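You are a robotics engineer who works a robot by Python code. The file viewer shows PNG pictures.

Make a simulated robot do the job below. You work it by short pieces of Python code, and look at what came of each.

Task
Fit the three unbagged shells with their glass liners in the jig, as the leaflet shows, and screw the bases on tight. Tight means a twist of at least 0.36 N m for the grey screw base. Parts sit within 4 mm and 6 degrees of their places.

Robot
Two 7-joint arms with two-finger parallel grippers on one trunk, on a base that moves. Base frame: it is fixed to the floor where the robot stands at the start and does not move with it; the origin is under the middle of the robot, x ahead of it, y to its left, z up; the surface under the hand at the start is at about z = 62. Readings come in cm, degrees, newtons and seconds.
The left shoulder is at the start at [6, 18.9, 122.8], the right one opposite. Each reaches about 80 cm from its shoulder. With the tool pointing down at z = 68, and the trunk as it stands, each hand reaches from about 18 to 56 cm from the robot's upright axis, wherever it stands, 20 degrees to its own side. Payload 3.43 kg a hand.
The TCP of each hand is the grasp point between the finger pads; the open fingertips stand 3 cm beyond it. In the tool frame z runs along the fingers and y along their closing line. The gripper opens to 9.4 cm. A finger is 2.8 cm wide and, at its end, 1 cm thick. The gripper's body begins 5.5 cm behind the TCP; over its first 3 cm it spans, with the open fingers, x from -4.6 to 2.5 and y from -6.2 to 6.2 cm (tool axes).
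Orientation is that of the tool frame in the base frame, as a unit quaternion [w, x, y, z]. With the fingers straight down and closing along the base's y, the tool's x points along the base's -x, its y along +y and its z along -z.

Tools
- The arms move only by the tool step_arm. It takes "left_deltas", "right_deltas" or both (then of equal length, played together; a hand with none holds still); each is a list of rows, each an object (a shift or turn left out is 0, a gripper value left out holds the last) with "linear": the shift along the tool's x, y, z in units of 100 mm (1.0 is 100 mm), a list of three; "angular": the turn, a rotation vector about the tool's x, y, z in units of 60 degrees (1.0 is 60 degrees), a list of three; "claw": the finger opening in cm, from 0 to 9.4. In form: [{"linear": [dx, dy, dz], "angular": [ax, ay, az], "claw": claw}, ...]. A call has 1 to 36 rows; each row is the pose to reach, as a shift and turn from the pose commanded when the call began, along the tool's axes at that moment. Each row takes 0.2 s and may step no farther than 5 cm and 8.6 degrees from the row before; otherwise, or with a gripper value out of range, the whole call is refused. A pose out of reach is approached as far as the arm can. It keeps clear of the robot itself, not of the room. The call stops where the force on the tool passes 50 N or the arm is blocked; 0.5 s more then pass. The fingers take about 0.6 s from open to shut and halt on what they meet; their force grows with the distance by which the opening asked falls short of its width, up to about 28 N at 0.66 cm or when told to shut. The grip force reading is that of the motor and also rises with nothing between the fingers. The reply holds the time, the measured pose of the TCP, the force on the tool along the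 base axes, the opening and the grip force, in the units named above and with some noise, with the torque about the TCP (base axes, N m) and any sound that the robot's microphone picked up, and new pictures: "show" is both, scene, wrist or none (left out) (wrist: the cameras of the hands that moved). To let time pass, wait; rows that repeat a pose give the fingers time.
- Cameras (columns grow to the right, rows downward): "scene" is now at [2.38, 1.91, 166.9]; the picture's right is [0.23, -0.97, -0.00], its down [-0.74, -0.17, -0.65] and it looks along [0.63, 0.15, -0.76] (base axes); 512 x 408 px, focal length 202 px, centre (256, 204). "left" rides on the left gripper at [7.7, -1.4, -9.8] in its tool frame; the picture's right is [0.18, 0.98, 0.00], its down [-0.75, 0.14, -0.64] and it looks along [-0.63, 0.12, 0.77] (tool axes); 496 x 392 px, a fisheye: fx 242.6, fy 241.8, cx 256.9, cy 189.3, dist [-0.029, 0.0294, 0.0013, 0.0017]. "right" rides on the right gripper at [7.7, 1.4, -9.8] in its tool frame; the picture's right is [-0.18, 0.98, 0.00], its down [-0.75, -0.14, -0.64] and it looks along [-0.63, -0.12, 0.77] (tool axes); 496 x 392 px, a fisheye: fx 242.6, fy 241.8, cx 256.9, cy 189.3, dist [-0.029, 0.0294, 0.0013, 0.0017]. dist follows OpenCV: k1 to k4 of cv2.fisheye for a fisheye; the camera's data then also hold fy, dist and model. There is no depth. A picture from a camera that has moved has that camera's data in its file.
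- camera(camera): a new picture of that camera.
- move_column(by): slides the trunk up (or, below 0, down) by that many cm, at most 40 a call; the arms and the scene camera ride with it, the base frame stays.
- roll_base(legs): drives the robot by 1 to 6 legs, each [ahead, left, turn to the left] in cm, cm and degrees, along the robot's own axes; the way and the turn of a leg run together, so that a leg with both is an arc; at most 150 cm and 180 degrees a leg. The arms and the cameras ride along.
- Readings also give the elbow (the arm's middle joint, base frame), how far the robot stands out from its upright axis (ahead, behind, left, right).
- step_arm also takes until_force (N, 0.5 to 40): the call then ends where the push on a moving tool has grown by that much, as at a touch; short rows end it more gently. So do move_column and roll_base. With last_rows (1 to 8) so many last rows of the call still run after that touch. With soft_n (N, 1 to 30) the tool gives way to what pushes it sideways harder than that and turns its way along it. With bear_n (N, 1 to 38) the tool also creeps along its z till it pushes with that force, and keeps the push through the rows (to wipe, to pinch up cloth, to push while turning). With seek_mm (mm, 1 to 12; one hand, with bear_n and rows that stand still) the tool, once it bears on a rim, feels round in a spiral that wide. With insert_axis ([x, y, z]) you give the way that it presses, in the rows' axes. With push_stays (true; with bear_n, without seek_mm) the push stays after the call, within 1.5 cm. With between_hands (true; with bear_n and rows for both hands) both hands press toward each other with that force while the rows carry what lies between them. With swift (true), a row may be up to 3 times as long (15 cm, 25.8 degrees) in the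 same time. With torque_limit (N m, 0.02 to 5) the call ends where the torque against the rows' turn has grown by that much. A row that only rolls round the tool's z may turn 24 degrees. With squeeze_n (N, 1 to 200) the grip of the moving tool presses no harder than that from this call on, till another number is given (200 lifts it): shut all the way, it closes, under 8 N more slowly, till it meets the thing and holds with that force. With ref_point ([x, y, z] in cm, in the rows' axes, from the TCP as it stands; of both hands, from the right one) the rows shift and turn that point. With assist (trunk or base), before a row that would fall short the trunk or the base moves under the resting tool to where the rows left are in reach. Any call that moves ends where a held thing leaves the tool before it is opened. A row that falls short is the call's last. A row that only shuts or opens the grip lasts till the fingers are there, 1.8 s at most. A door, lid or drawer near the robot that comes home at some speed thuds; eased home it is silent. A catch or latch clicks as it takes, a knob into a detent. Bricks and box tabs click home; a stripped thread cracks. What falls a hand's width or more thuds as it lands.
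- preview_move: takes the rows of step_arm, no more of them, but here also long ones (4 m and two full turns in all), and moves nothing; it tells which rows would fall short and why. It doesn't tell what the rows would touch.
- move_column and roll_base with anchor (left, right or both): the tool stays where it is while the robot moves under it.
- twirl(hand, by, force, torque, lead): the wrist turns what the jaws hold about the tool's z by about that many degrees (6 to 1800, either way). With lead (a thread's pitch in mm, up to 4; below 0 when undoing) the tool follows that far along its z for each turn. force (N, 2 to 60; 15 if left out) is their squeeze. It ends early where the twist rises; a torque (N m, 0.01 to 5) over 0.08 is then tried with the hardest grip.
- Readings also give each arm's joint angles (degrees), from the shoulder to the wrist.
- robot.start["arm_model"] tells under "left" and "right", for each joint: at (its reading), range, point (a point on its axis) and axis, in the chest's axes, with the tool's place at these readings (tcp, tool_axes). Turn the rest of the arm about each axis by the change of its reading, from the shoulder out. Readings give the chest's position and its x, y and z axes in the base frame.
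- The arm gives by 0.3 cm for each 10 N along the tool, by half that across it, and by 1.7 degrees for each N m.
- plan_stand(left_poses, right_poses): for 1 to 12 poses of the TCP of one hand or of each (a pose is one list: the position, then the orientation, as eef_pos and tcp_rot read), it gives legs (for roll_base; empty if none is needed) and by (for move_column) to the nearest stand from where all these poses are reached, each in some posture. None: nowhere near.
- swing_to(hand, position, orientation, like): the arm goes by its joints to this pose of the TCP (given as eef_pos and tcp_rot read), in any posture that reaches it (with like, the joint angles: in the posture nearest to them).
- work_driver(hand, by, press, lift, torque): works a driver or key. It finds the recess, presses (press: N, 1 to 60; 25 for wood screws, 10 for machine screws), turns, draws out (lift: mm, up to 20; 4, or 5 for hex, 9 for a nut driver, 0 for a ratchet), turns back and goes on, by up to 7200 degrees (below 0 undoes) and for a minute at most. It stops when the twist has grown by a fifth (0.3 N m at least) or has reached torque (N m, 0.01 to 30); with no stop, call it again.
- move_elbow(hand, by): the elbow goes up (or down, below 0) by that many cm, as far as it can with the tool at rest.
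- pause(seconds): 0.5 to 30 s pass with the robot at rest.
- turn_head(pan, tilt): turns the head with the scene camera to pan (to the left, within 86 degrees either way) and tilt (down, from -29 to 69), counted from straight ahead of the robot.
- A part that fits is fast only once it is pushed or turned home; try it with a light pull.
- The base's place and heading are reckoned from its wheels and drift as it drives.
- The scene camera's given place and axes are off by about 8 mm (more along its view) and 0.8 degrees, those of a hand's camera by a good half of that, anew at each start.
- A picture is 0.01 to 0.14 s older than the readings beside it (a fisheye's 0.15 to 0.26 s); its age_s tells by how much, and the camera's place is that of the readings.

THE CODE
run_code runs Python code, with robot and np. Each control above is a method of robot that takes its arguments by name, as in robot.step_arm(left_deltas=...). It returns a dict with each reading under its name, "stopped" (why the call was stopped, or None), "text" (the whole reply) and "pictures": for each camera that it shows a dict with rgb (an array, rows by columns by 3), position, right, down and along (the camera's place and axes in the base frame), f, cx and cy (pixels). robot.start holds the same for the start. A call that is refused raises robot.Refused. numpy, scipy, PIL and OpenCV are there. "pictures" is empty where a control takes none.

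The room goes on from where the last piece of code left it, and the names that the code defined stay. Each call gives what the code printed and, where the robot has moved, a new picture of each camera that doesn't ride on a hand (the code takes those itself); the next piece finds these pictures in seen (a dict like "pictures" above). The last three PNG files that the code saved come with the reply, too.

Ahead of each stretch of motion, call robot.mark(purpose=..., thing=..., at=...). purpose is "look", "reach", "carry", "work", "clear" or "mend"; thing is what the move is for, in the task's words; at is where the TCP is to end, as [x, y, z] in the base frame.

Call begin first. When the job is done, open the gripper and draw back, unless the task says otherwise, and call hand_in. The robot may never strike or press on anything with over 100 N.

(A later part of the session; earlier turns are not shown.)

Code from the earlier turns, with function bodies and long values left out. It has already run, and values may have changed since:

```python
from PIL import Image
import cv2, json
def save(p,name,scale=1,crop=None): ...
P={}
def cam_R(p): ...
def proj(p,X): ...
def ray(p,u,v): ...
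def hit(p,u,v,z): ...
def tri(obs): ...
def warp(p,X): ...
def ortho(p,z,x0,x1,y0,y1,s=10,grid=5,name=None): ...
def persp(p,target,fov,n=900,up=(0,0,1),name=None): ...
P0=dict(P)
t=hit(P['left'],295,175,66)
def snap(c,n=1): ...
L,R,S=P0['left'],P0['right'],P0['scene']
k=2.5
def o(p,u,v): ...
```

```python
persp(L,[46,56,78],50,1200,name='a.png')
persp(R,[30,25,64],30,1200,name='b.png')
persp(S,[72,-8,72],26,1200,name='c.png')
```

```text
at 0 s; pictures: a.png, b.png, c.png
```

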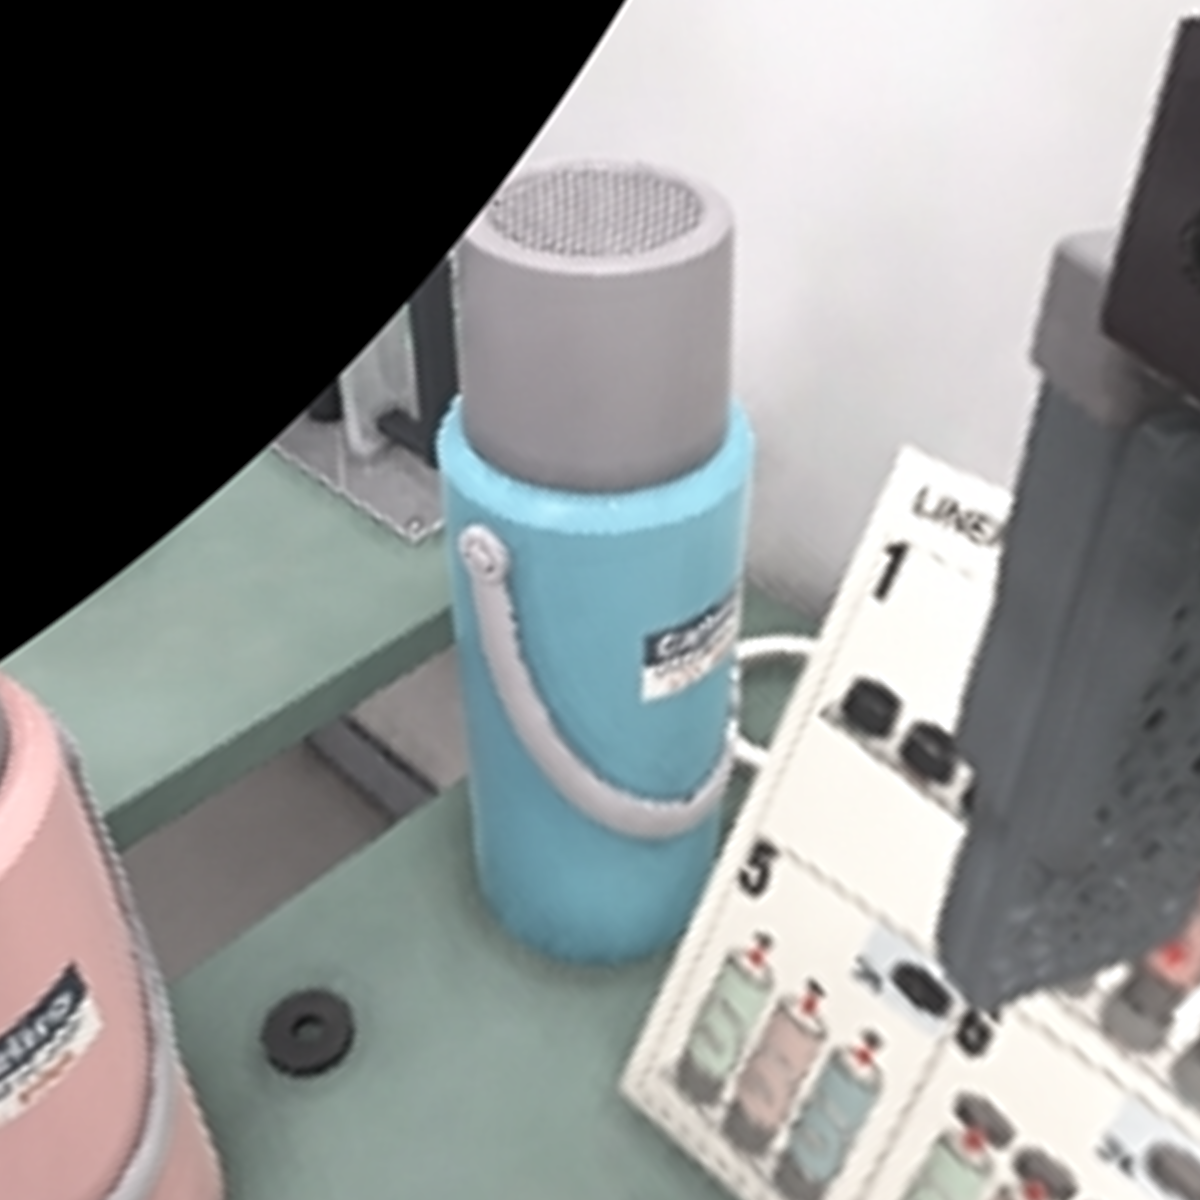

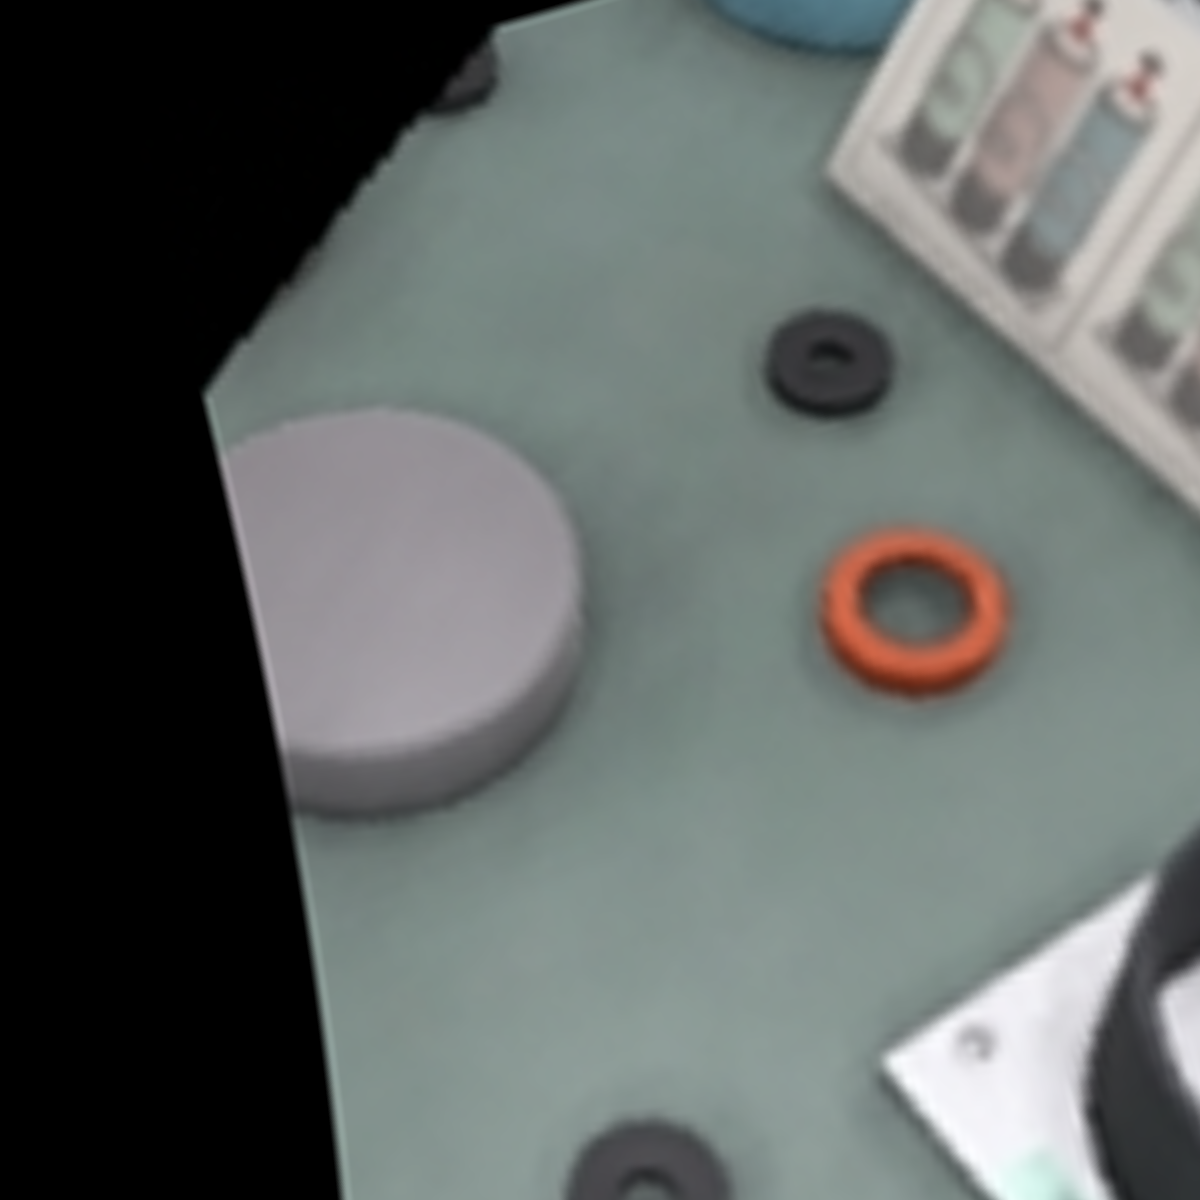

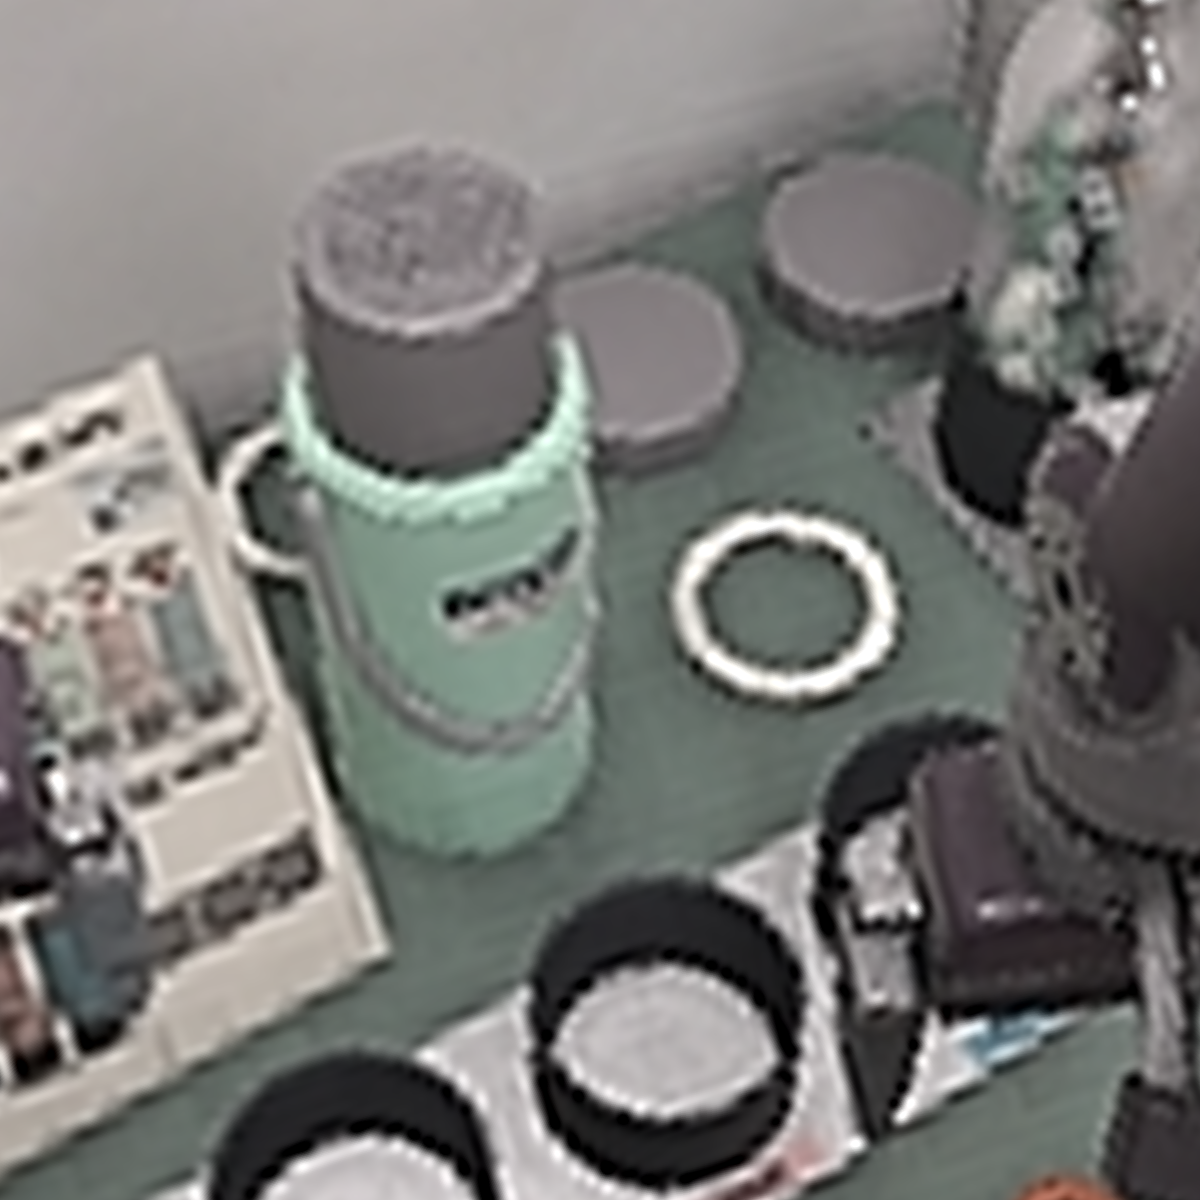

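```python
print(tri([o(L,113,668),o(S,902,467)]))
print(tri([o(L,21,583),o(S,938,514)]))
def vcam(p,target,fov,n=1000,up=(0,0,1)):
    o_=np.asarray(p['position'],float); a=np.asarray(target,float)-o_; a/=np.linalg.norm(a)
    r=np.cross(a,up); r/=np.linalg.norm(r); d=np.cross(a,r)
    t=np.tan(np.radians(fov/2))
    return dict(position=o_,right=r,down=d,along=a,f=(n-1)/2/t,cx=(n-1)/2,cy=(n-1)/2,rgb=persp(p,target,fov,n,up))
def circ(c,r,n=90,axis=(0,0,1)):
    a=np.asarray(axis,float);a/=np.linalg.norm(a)
    u=np.cross(a,[1,0,0] if abs(a[0])<0.9 else [0,1,0]);u/=np.linalg.norm(u);v=np.cross(a,u)
    t=np.linspace(0,2*np.pi,n)
    return np.asarray(c,float)+r*(np.cos(t)[:,None]*u+np.sin(t)[:,None]*v)
def draw(v,curves,name=None,col=(255,0,0)):
    im=np.ascontiguousarray(v['rgb']).copy()
    for X in curves:
        for q in proj(v,X):
            if np.all(np.abs(q)<5000): cv2.circle(im,(int(round(q[0])),int(round(q[1]))),1,col,-1)
    if name: Image.fromarray(im).save(name)
    return im
from scipy.optimize import least_squares
def fitc(obs,z=None,r=None,x0=None):
    # obs: list of (cam,[(u,v)..]); horizontal circle
    rays=[(np.asarray(p['position'],float),ray(p,u,v)) for p,pts in obs for u,v in pts]
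    def un(q):
        q=list(q); cx,cy=q[:2]; i=2
        if z is None: zz=q[i]; i+=1
        else: zz=z
        rr=q[i] if r is None else r
        return cx,cy,zz,rr
    def res(q):
        cx,cy,zz,rr=un(q)
        return [np.hypot(*((o_+d*(zz-o_[2])/d[2])[:2]-[cx,cy]))-rr for o_,d in rays]
    zz=z if z is not None else x0
    H=np.array([(o_+d*(zz-o_[2])/d[2])[:2] for o_,d in rays])
    q0=list(H.mean(0))+([zz] if z is None else [])+([np.linalg.norm(H-H.mean(0),axis=1).mean()] if r is None else [])
    s=least_squares(res,q0)
    return np.round(un(s.x),2),np.round(np.std(s.fun),3)
va=vcam(L,[46,56,78],50,1200)
print('blue bottom',fitc([(va,[(478,880),(500,925),(545,955),(600,965),(650,958)])],z=62.3))
for z in (90,92,94,96): print('cup top',z,fitc([(va,[(470,238),(520,265),(600,276),(680,265),(730,230),(720,190),(670,166),(600,158),(540,165)])],z=z))
for z in (82,84,86,88): print('shoulder',z,fitc([(va,[(438,445),(460,490),(520,522),(600,533),(680,519),(735,485),(753,445)])],z=z))
vb=vcam(R,[30,25,64],30,1200)
print('base bottom',fitc([(vb,[(295,808),(370,822),(450,806),(520,765),(570,700)])],z=62.3))
for z in (64,65,66): print('base top',z,fitc([(vb,[(230,452),(300,417),(380,407),(470,425),(540,480),(580,570),(565,650),(500,718),(420,752),(340,760),(285,752)])],z=z))
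vc=vcam(S,[72,-8,72],26,1200)
print('mint bottom',fitc([(vc,[(335,760),(365,820),(450,857),(540,830),(592,765)])],z=62.3))
for z in (90,92,94,96): print('cup top',z,fitc([(vc,[(298,240),(330,305),(420,335),(510,310),(548,240),(510,175),(425,143),(335,175)])],z=z))
print('ring',fitc([(vc,[(670,600),(705,532),(785,508),(865,535),(902,605),(865,675),(785,700),(705,672)])],z=63),fitc([(vc,[(702,600),(725,558),(785,540),(845,560),(868,605),(845,652),(785,670),(725,650)])],z=63))
```

```text
(array([ 86.21927212, -33.74727943,  93.52083936]), [array([0.4, 0.7]), array([0.2, 0.4])])
(array([ 73.32613719, -38.83864745,  94.07933244]), [array([0.9, 2.8]), array([0.4, 1.5])])
blue bottom (array([45.37, 54.08, 62.3 ,  6.39]), np.float64(0.022))
cup top 90 (array([50.89, 69.35, 90.  ,  6.62]), np.float64(0.124))
cup top 92 (array([49.26, 64.96, 92.  ,  6.09]), np.float64(0.114))
cup top 94 (array([47.63, 60.57, 94.  ,  5.55]), np.float64(0.105))
cup top 96 (array([46.01, 56.18, 96.  ,  5.02]), np.float64(0.095))
shoulder 82 (array([48.27, 62.64, 82.  ,  7.36]), np.float64(0.02))
shoulder 84 (array([47.2 , 59.73, 84.  ,  6.91]), np.float64(0.019))
shoulder 86 (array([46.12, 56.81, 86.  ,  6.46]), np.float64(0.018))
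shoulder 88 (array([45.05, 53.89, 88.  ,  6.02]), np.float64(0.016))
base bottom (array([23.65, 25.46, 62.3 ,  5.77]), np.float64(0.032))
base top 64 (array([23.39, 26.91, 64.  ,  6.34]), np.float64(0.083))
base top 65 (array([23.41, 26.14, 65.  ,  6.21]), np.float64(0.081))
base top 66 (array([23.42, 25.36, 66.  ,  6.09]), np.float64(0.08))
mint bottom (array([71.47, -1.32, 62.3 ,  6.24]), np.float64(0.074))
cup top 90 (array([78.14, -1.55, 90.  ,  5.28]), np.float64(0.166))
cup top 92 (array([76.17, -1.46, 92.  ,  5.14]), np.float64(0.162))
cup top 94 (array([74.2 , -1.37, 94.  ,  5.  ]), np.float64(0.158))
cup top 96 (array([72.23, -1.28, 96.  ,  4.87]), np.float64(0.153))
ring (array([ 77.2 , -18.09,  63.  ,   5.87]), np.float64(0.078)) (array([ 77.04, -18.04,  63.  ,   4.1 ]), np.float64(0.054))
at 0 s; pictures: none, as the robot has not moved
```

```python
v1=vcam(L,[50,-2,66],40,1200); Image.fromarray(v1['rgb']).save('a.png')
v2=vcam(R,[52,-14,66],45,1200); Image.fromarray(v2['rgb']).save('b.png')
v3=vcam(L,[73,-39,78],40,1200); Image.fromarray(v3['rgb']).save('c.png')
```

```text
at 0 s; pictures: a.png, b.png, c.png
```

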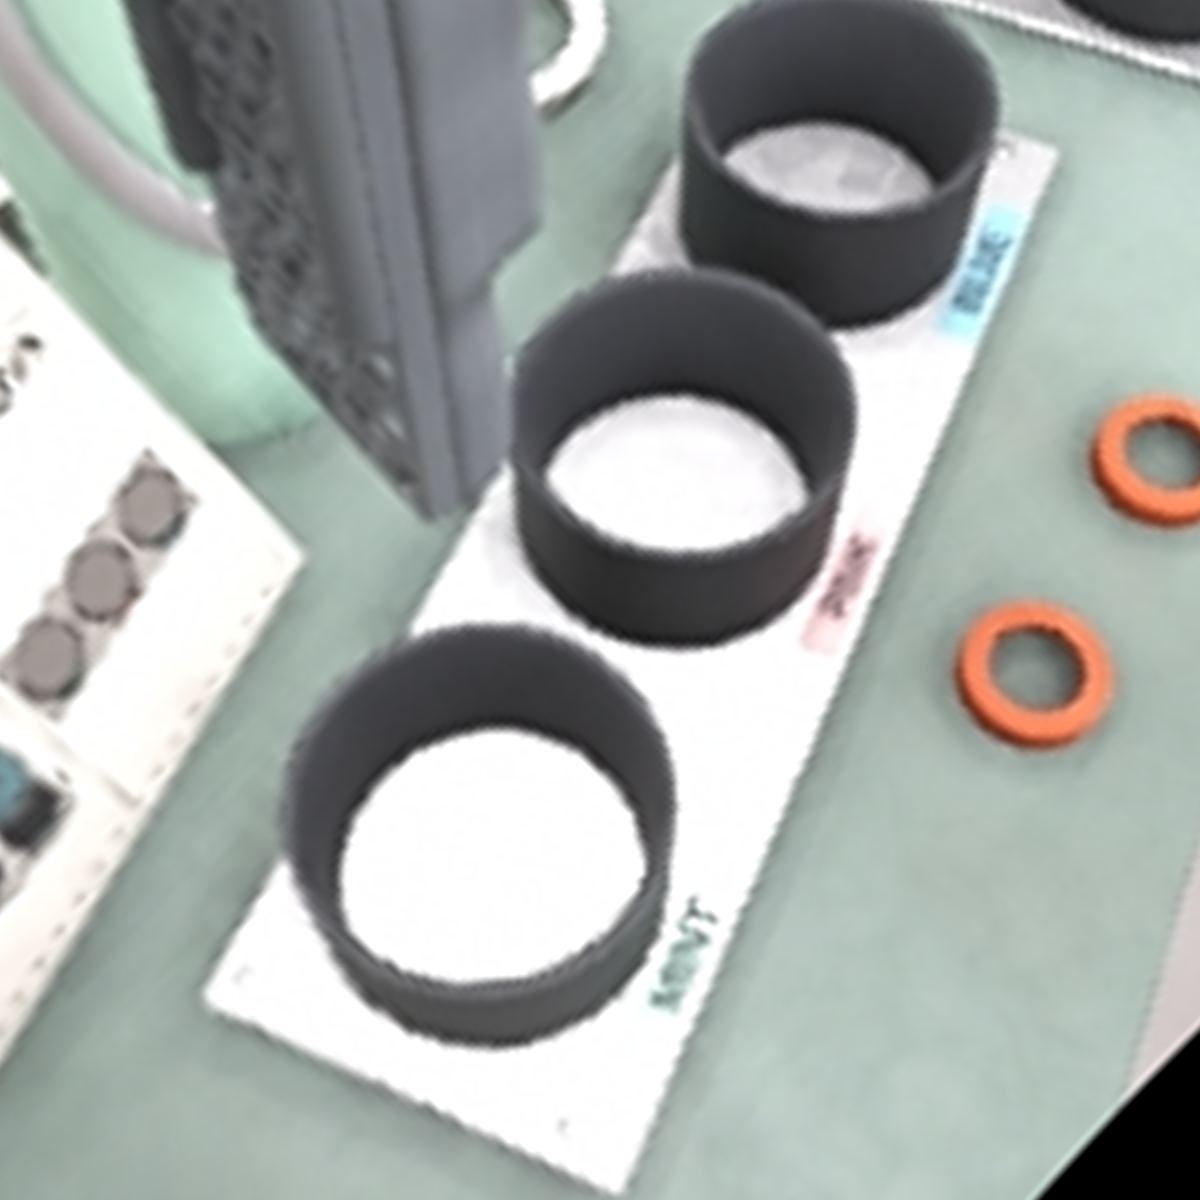

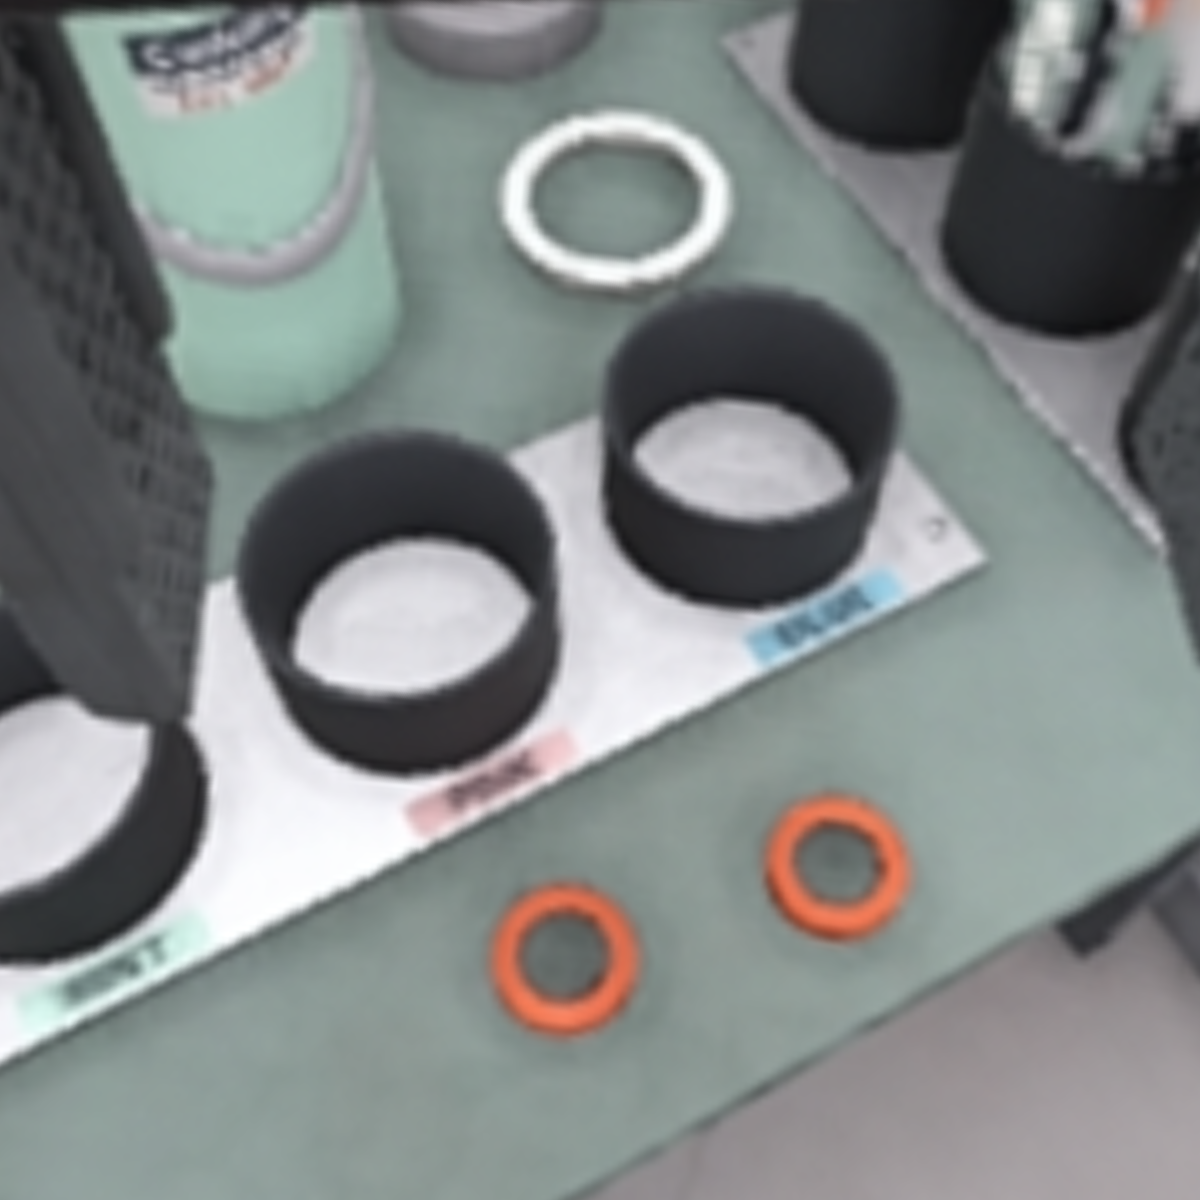

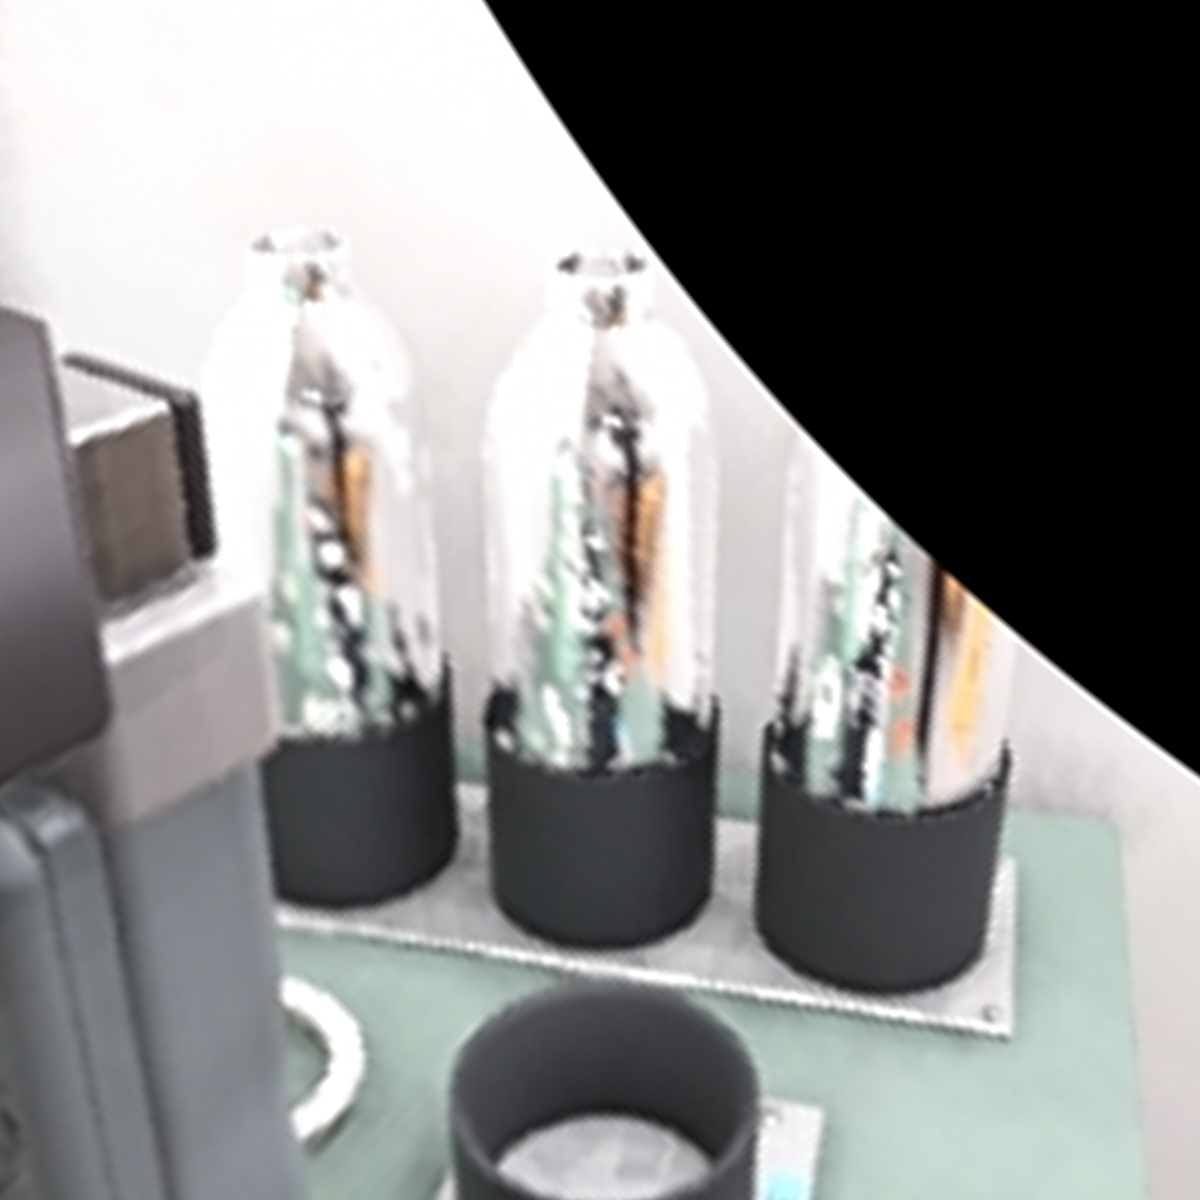

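```python
pinkL=[(512,400),(545,320),(620,275),(700,265),(790,295),(845,360),(858,420)]
pinkLin=[(555,490),(600,532),(680,552),(760,540),(810,495)]
pinkR=[(238,570),(270,490),(340,440),(410,428),(490,450),(545,520),(558,580)]
print('pink rim',fitc([(v1,pinkL),(v2,pinkR)],x0=68))
print('pink bottom outer L',fitc([(v1,[(520,530),(560,600),(620,637),(680,649),(750,635),(810,585)])],z=62.8))
print('pink bottom outer R',fitc([(v2,[(285,705),(340,757),(410,776),(480,760),(540,708),(562,640)])],z=62.8))
print('mint floor L',fitc([(v1,[(340,880),(360,800),(420,745),(495,727),(570,745),(625,800),(646,870)])],z=62.8))
print('mint bottom outer L',fitc([(v1,[(350,985),(410,1032),(490,1049),(570,1030),(640,975)])],z=62.8))
for z in (67,68,69,70):
  print(z,'mint rim',fitc([(v1,[(281,810),(310,720),(390,645),(490,622),(590,655),(655,730),(677,820)])],z=z),'pink',fitc([(v1,pinkL)],z=z),fitc([(v2,pinkR)],z=z))
print('blue bottom',fitc([(v2,[(607,520),(650,575),(735,608),(810,592),(862,545)])],z=62.8),fitc([(v1,[(680,225),(700,265),(840,328),(910,310),(960,258)])],z=62.8))
print('liner cup bottoms',fitc([(v3,[(492,890),(530,930),(600,949),(670,932),(710,890)])],z=62.8),fitc([(v3,[(757,920),(800,975),(875,995),(950,980),(987,935)])],z=62.8),fitc([(v3,[(280,893),(345,909),(415,890),(455,845)])],z=62.8))
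print(fitc([(v2,[(945,255),(985,310),(1060,337),(1130,325),(1160,300)])],z=62.8),fitc([(v2,[(790,80),(825,130),(900,152),(955,143)])],z=62.8))
def axisplane(p,u,v,cxy):
    # point where the ray passes nearest the vertical axis: (signed radius, z)
    o_=np.asarray(p['position']); d=ray(p,u,v); h=np.hypot(d[0],d[1]); e=d[:2]/h; w=np.asarray(cxy)-o_[:2]
    t=w@e; return round(float(e[0]*w[1]-e[1]*w[0]),2), round(float(o_[2]+d[2]/h*t),2)
c=(73.3,-38.8)
for u,v in [(486,460),(717,460),(487,650),(715,650),(547,300),(656,300),(556,262),(648,262),(500,385),(700,385),(486,720),(720,720),(600,267)]: print((u,v),axisplane(v3,u,v,c))
print('gasket',fitc([(v2,[(490,960),(565,882),(641,958),(565,1035)])],z=63.2),fitc([(v2,[(520,958),(565,912),(610,958),(565,1000)])],z=63.2))
print('pad',fitc([(vb,[(767,360),(830,309),(893,360),(830,402)])],z=63.2),fitc([(vb,[(808,356),(830,340),(852,356),(830,372)])],z=63.2))
```

```text
pink rim (array([51.37, -6.84, 71.2 ,  5.56]), np.float64(0.162))
pink bottom outer L (array([52.36, -7.74, 62.8 ,  5.78]), np.float64(0.038))
pink bottom outer R (array([52.18, -6.63, 62.8 ,  5.84]), np.float64(0.035))
mint floor L (array([46.01,  6.07, 62.8 ,  5.03]), np.float64(0.035))
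mint bottom outer L (array([46.05,  5.94, 62.8 ,  6.01]), np.float64(0.012))
67 mint rim (array([46.74,  5.72, 67.  ,  6.07]), np.float64(0.064)) pink (array([53.61, -9.02, 67.  ,  6.05]), np.float64(0.034)) (array([53.65, -6.23, 67.  ,  6.16]), np.float64(0.104))
68 mint rim (array([46.41,  5.9 , 68.  ,  5.95]), np.float64(0.063)) pink (array([53.13, -8.52, 68.  ,  5.93]), np.float64(0.033)) (array([53.04, -6.36, 68.  ,  6.03]), np.float64(0.102))
69 mint rim (array([46.07,  6.09, 69.  ,  5.82]), np.float64(0.062)) pink (array([52.65, -8.03, 69.  ,  5.8 ]), np.float64(0.033)) (array([52.43, -6.49, 69.  ,  5.9 ]), np.float64(0.1))
70 mint rim (array([45.73,  6.27, 70.  ,  5.69]), np.float64(0.06)) pink (array([52.17, -7.54, 70.  ,  5.67]), np.float64(0.032)) (array([51.81, -6.63, 70.  ,  5.77]), np.float64(0.098))
blue bottom (array([ 59.03, -20.33,  62.8 ,   5.87]), np.float64(0.039)) (array([ 58.89, -21.6 ,  62.8 ,   5.86]), np.float64(0.034))
liner cup bottoms (array([ 72.1 , -38.  ,  62.8 ,   5.59]), np.float64(0.058)) (array([ 59.72, -43.56,  62.8 ,   5.59]), np.float64(0.072)) (array([ 83.74, -32.04,  62.8 ,   5.18]), np.float64(0.048))
(array([ 72.03, -36.89,  62.8 ,   5.38]), np.float64(0.01)) (array([ 84.28, -30.87,  62.8 ,   5.41]), np.float64(0.019))
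(486, 460) (-4.75, 85.29)
(717, 460) (5.64, 85.33)
(487, 650) (-5.02, 75.46)
(715, 650) (5.88, 75.51)
(547, 300) (-1.9, 92.63)
(656, 300) (2.79, 92.65)
(556, 262) (-1.49, 94.3)
(648, 262) (2.42, 94.31)
(500, 385) (-4.02, 88.83)
(700, 385) (4.78, 88.85)
(486, 720) (-5.2, 71.52)
(720, 720) (6.26, 71.6)
(600, 267) (0.38, 94.07)
gasket (array([ 38.86, -12.15,  63.2 ,   2.75]), np.float64(0.03)) (array([ 38.9 , -12.13,  63.2 ,   1.61]), np.float64(0.012))
pad (array([38.69, 34.01, 63.2 ,  1.99]), np.float64(0.001)) (array([38.7 , 33.96, 63.2 ,  0.69]), np.float64(0.003))
at 0 s; pictures: none, as the robot has not moved
```

```python
import time
from scipy.spatial.transform import Rotation as Rot, Slerp
AM=robot.start['arm_model']
def rodr(a,th):
    a=np.asarray(a,float);a=a/np.linalg.norm(a);K=np.array([[0,-a[2],a[1]],[a[2],0,-a[0]],[-a[1],a[0],0]])
    return np.eye(3)+np.sin(th)*K+(1-np.cos(th))*K@K
def fk(h,q):
    m=AM[h];Rr=np.eye(3);t=np.zeros(3);pts=[];ax=[]
    for i in range(7):
        p=np.array(m['point'][i]);a=np.array(m['axis'][i])
        pts.append(Rr@p+t);ax.append(Rr@a)
        Ri=rodr(a,np.radians(q[i]-m['at'][i]))
        t=t+Rr@(p-Ri@p);Rr=Rr@Ri
    return Rr@np.array(m['tcp'])+t, Rr@np.array(m['tool_axes']).T, np.array(pts), np.array(ax)
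def ik(h,p,Rt,q0,it=150,w=0.02):
    rg=np.array(AM[h]['range']);q=np.array(q0,float);mid=rg.mean(1);sp=(rg[:,1]-rg[:,0])/2
    for k_ in range(it):
        pp,RR,pts,ax=fk(h,q)
        e=np.r_[(p-pp)/30,Rot.from_matrix(Rt@RR.T).as_rotvec()]
        J=np.array([np.r_[np.cross(ax[i],pp-pts[i])/30,ax[i]] for i in range(7)]).T
        Jp=J.T@np.linalg.inv(J@J.T+1e-4*np.eye(6))
        g=-((q-mid)/sp)**3
        dq=Jp@e+(np.eye(7)-Jp@J)@g*(w*5 if k_<it-15 else 0)
        n=np.abs(dq).max()
        if n>0.3:dq*=0.3/n
        q=np.clip(q+np.degrees(dq),rg[:,0],rg[:,1])
    pp,RR,pts,ax=fk(h,q)
    return q,np.linalg.norm(p-pp),np.degrees(Rot.from_matrix(Rt@RR.T).magnitude())
def q2R(q): return Rot.from_quat([q[1],q[2],q[3],q[0]]).as_matrix()
def R2q(Rm):
    x,y,z,w=Rot.from_matrix(Rm).as_quat(); return [float(w),float(x),float(y),float(z)]
def Rz(d): return rodr([0,0,1],np.radians(d))
# bench edge, wall
e1=hit(R,*o(R,312,430)[1:],62.3); e2=hit(R,*o(R,880,0)[1:],62.3); print(e1,e2,np.degrees(np.arctan2(*(e2-e1)[[1,0]]))-90)
e3=hit(S,*o(S,996,707)[1:],62.3); e4=hit(S,*o(S,690,780)[1:],62.3); e5=hit(S,*o(S,853,483)[1:],62.3); print(e3,e4,e5,np.degrees(np.arctan2(*(e4-e3)[[1,0]]))-90)
TH=25.0
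B=Rz(TH)
def b2w(p): return B@np.asarray(p,float)
def w2b(p): return B.T@np.asarray(p,float)
for e in (e1,e2,e3,e4,e5): print(w2b(e).round(1))
def orthob(p,z,s0,s1,t0,t1,s=10,grid=5,name=None):
    q=dict(p);q['position']=w2b(p['position'])
    for k_ in('right','down','along'):q[k_]=w2b(p[k_])
    return ortho(q,z,s0,s1,t0,t1,s,grid,name)
orthob(S,62.3,10,95,-90,45,s=10,name='a.png')
orthob(L,62.3,15,95,-80,50,s=10,name='b.png')
orthob(R,62.3,-10,95,-90,30,s=10,name='c.png')
print(robot.start['text'])
```

```text
[ 53.66654113 -58.30365258  62.3       ] [21.23691182  7.62489686 62.3       ] 26.19213617713298
[ 53.79494934 -60.68591088  62.3       ] [26.28018735 -1.97126178 62.3       ] [112.31466781 -34.58787015  62.3       ] 25.108650415011397
[ 24.  -75.5  62.3]
[22.5 -2.1 62.3]
[ 23.1 -77.7  62.3]
[ 23.  -12.9  62.3]
[ 87.2 -78.8  62.3]
clock: 0.0
left_eef_pos: [38.13, 15.95, 105.04]
left_tcp_rot: [-0.001, 0.0, 1.0, 0.0]
left_wrist_force: [-0.1, -0.2, -0.9]
left_torque: [0.0, -0.02, 0.0]
left_width: 9.41
left_grasp_force: 0.0
left_joint angles: [-5.2, 16.9, 21.0, 115.7, 0.0, 26.3, 5.2]
left_elbow: [23.18, 17.12, 148.62]
right_eef_pos: [32.01, -14.19, 105.09]
right_tcp_rot: [-0.001, 0.0, 1.0, 0.001]
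right_wrist_force: [0.5, 0.2, 0.5]
right_torque: [0.0, 0.01, -0.01]
right_width: 9.42
right_grasp_force: 0.0
right_joint angles: [-10.3, -0.5, 38.5, 118.5, 0.0, 23.5, 10.3]
right_elbow: [18.02, -16.8, 148.84]
trunk travel left (down, up): [-80.0, 19.0]
robot x, y, heading: [-0.25, 0.22, -0.1]
stands out: [42.8, 23.0, 26.0, 26.5]
chest position: [0.3, -0.07, 122.73]
chest axes: [[1.0, 0.0, -0.0012], [0.0, 1.0, 0.0], [0.0012, 0.0, 1.0]]
head pan, tilt: [13.1, 49.7]
at 0 s; pictures: a.png, b.png, c.png
```

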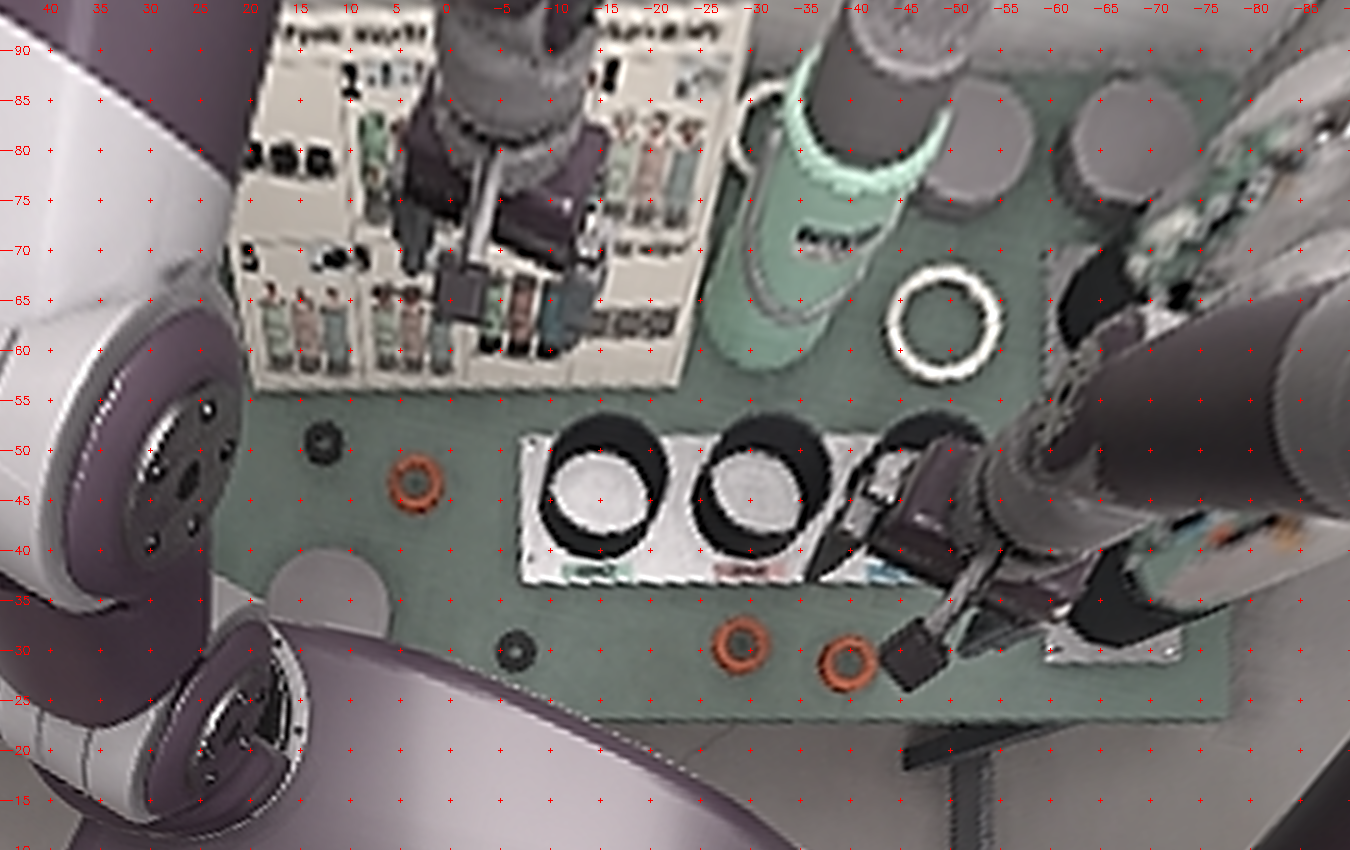

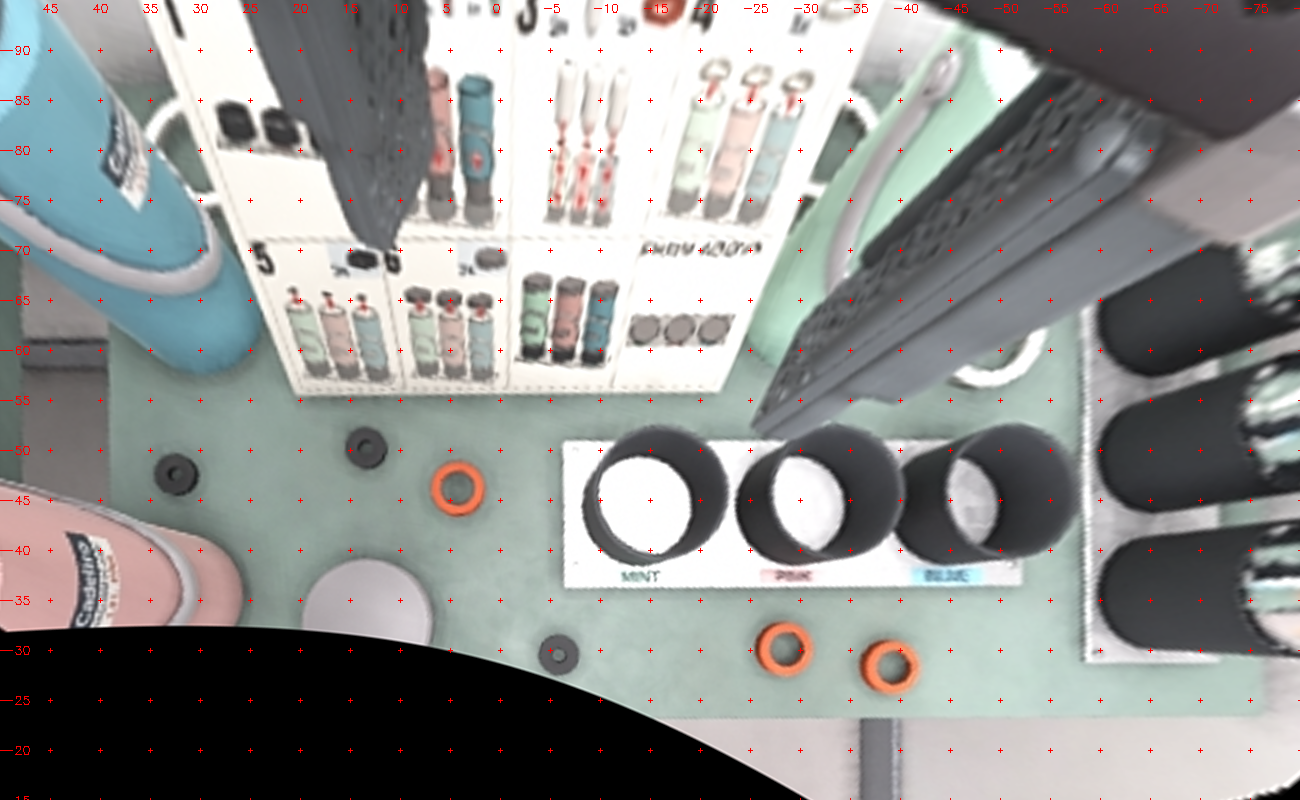

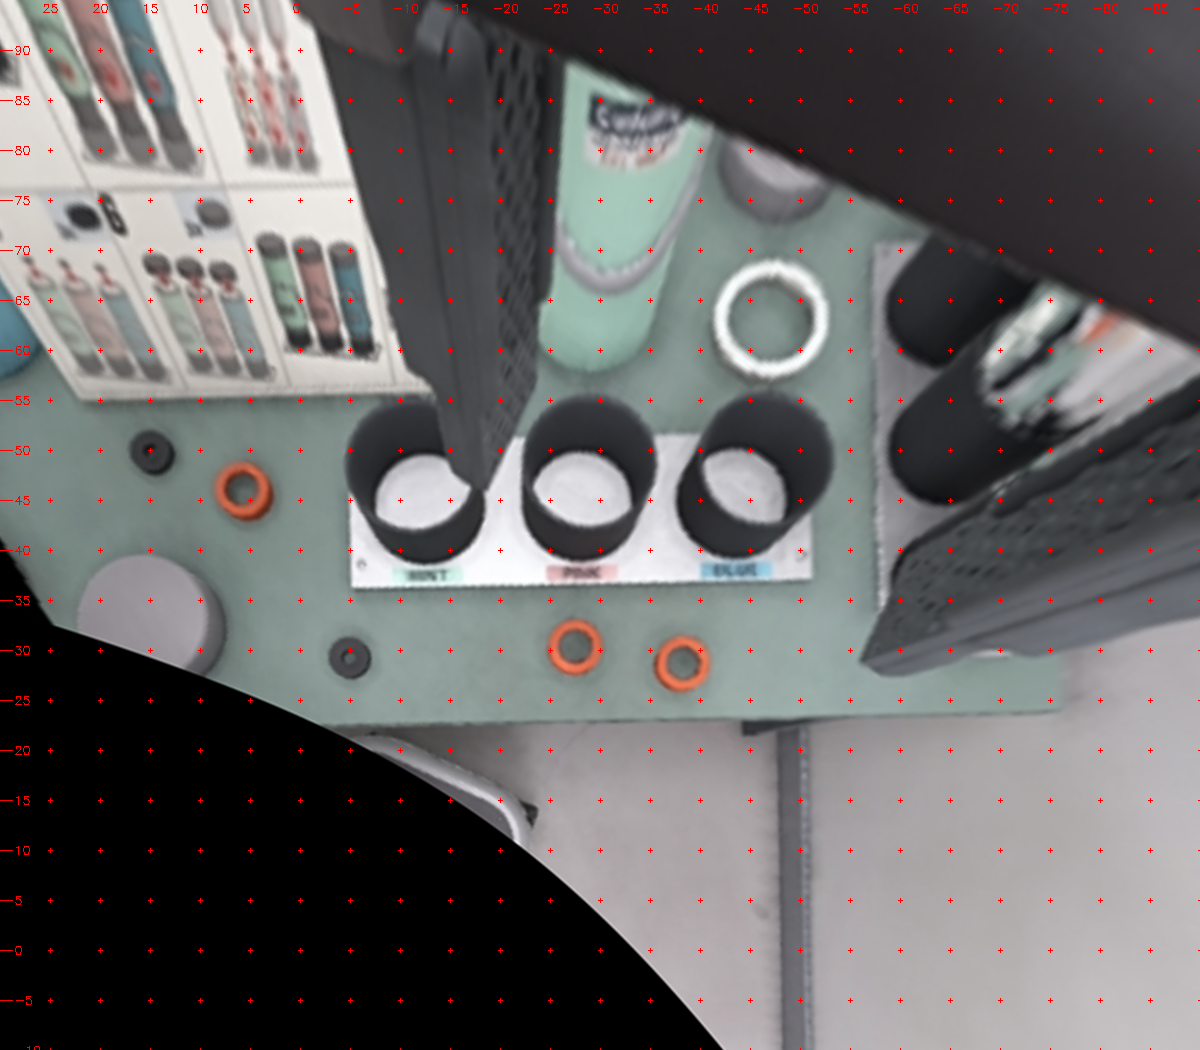

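```python
def unwrap(p,cb,r,z0,z1,a0=0,a1=360,s=3,name=None):
    # azimuth in bench frame, degrees
    an=np.radians(np.arange(a0,a1,1/s)); zs=np.arange(z1,z0,-1/(s*57.3/r))
    X=np.stack([cb[0]+r*np.cos(an)[None,:]+0*zs[:,None],cb[1]+r*np.sin(an)[None,:]+0*zs[:,None],zs[:,None]+0*an[None,:]],-1)@B.T
    im=warp(p,X).copy()
    for a in range(int(a0),int(a1),15): cv2.line(im,(int((a-a0)*s),0),(int((a-a0)*s),12),(255,0,0),1); cv2.putText(im,str(a),(int((a-a0)*s)-10,24),0,0.4,(255,0,0),1)
    for z in range(int(z0)+1,int(z1),2): rr=int((z1-z)*s*57.3/r); cv2.putText(im,str(z),(0,rr+4),0,0.4,(255,0,0),1)
    if name: Image.fromarray(im).save(name)
    return im
print(w2b([71.5,-1.3,0]),w2b([45.37,54.08,0]))
vp=vcam(L,[20,42,72],50,1200); Image.fromarray(vp['rgb']).save('c.png')
a=np.hstack([unwrap(S,(64.3,-31.4),6.05,62,92,90,270),unwrap(R,(64.1,-29.6),6.05,62,92,90,270)]);Image.fromarray(a).save('a.png')
a=np.hstack([unwrap(L,(63.9,29.7),6.05,62,92,135,315),unwrap(L,(35.6,31.8),6.05,62,92,180,360)]);Image.fromarray(a).save('b.png')
d=ray(S,*o(S,683,491)[1:]); ob=w2b(S['position']); db=w2b(d); print('leaflet top right',ob+db*(-22.6-ob[1])/db[1])
d=ray(L,*o(L,1018,560)[1:]); ob=w2b(L['position']); db=w2b(d); print('leaflet top left',ob+db*(20.2-ob[1])/db[1])
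```

```text
[ 64.25160303 -31.39540584   0.        ] [63.97437989 29.83893459  0.        ]
leaflet top right [ 70.92045811 -22.6         88.96213217]
leaflet top left [69.97873674 20.2        89.18493553]
at 0 s; pictures: c.png, a.png, b.png
```

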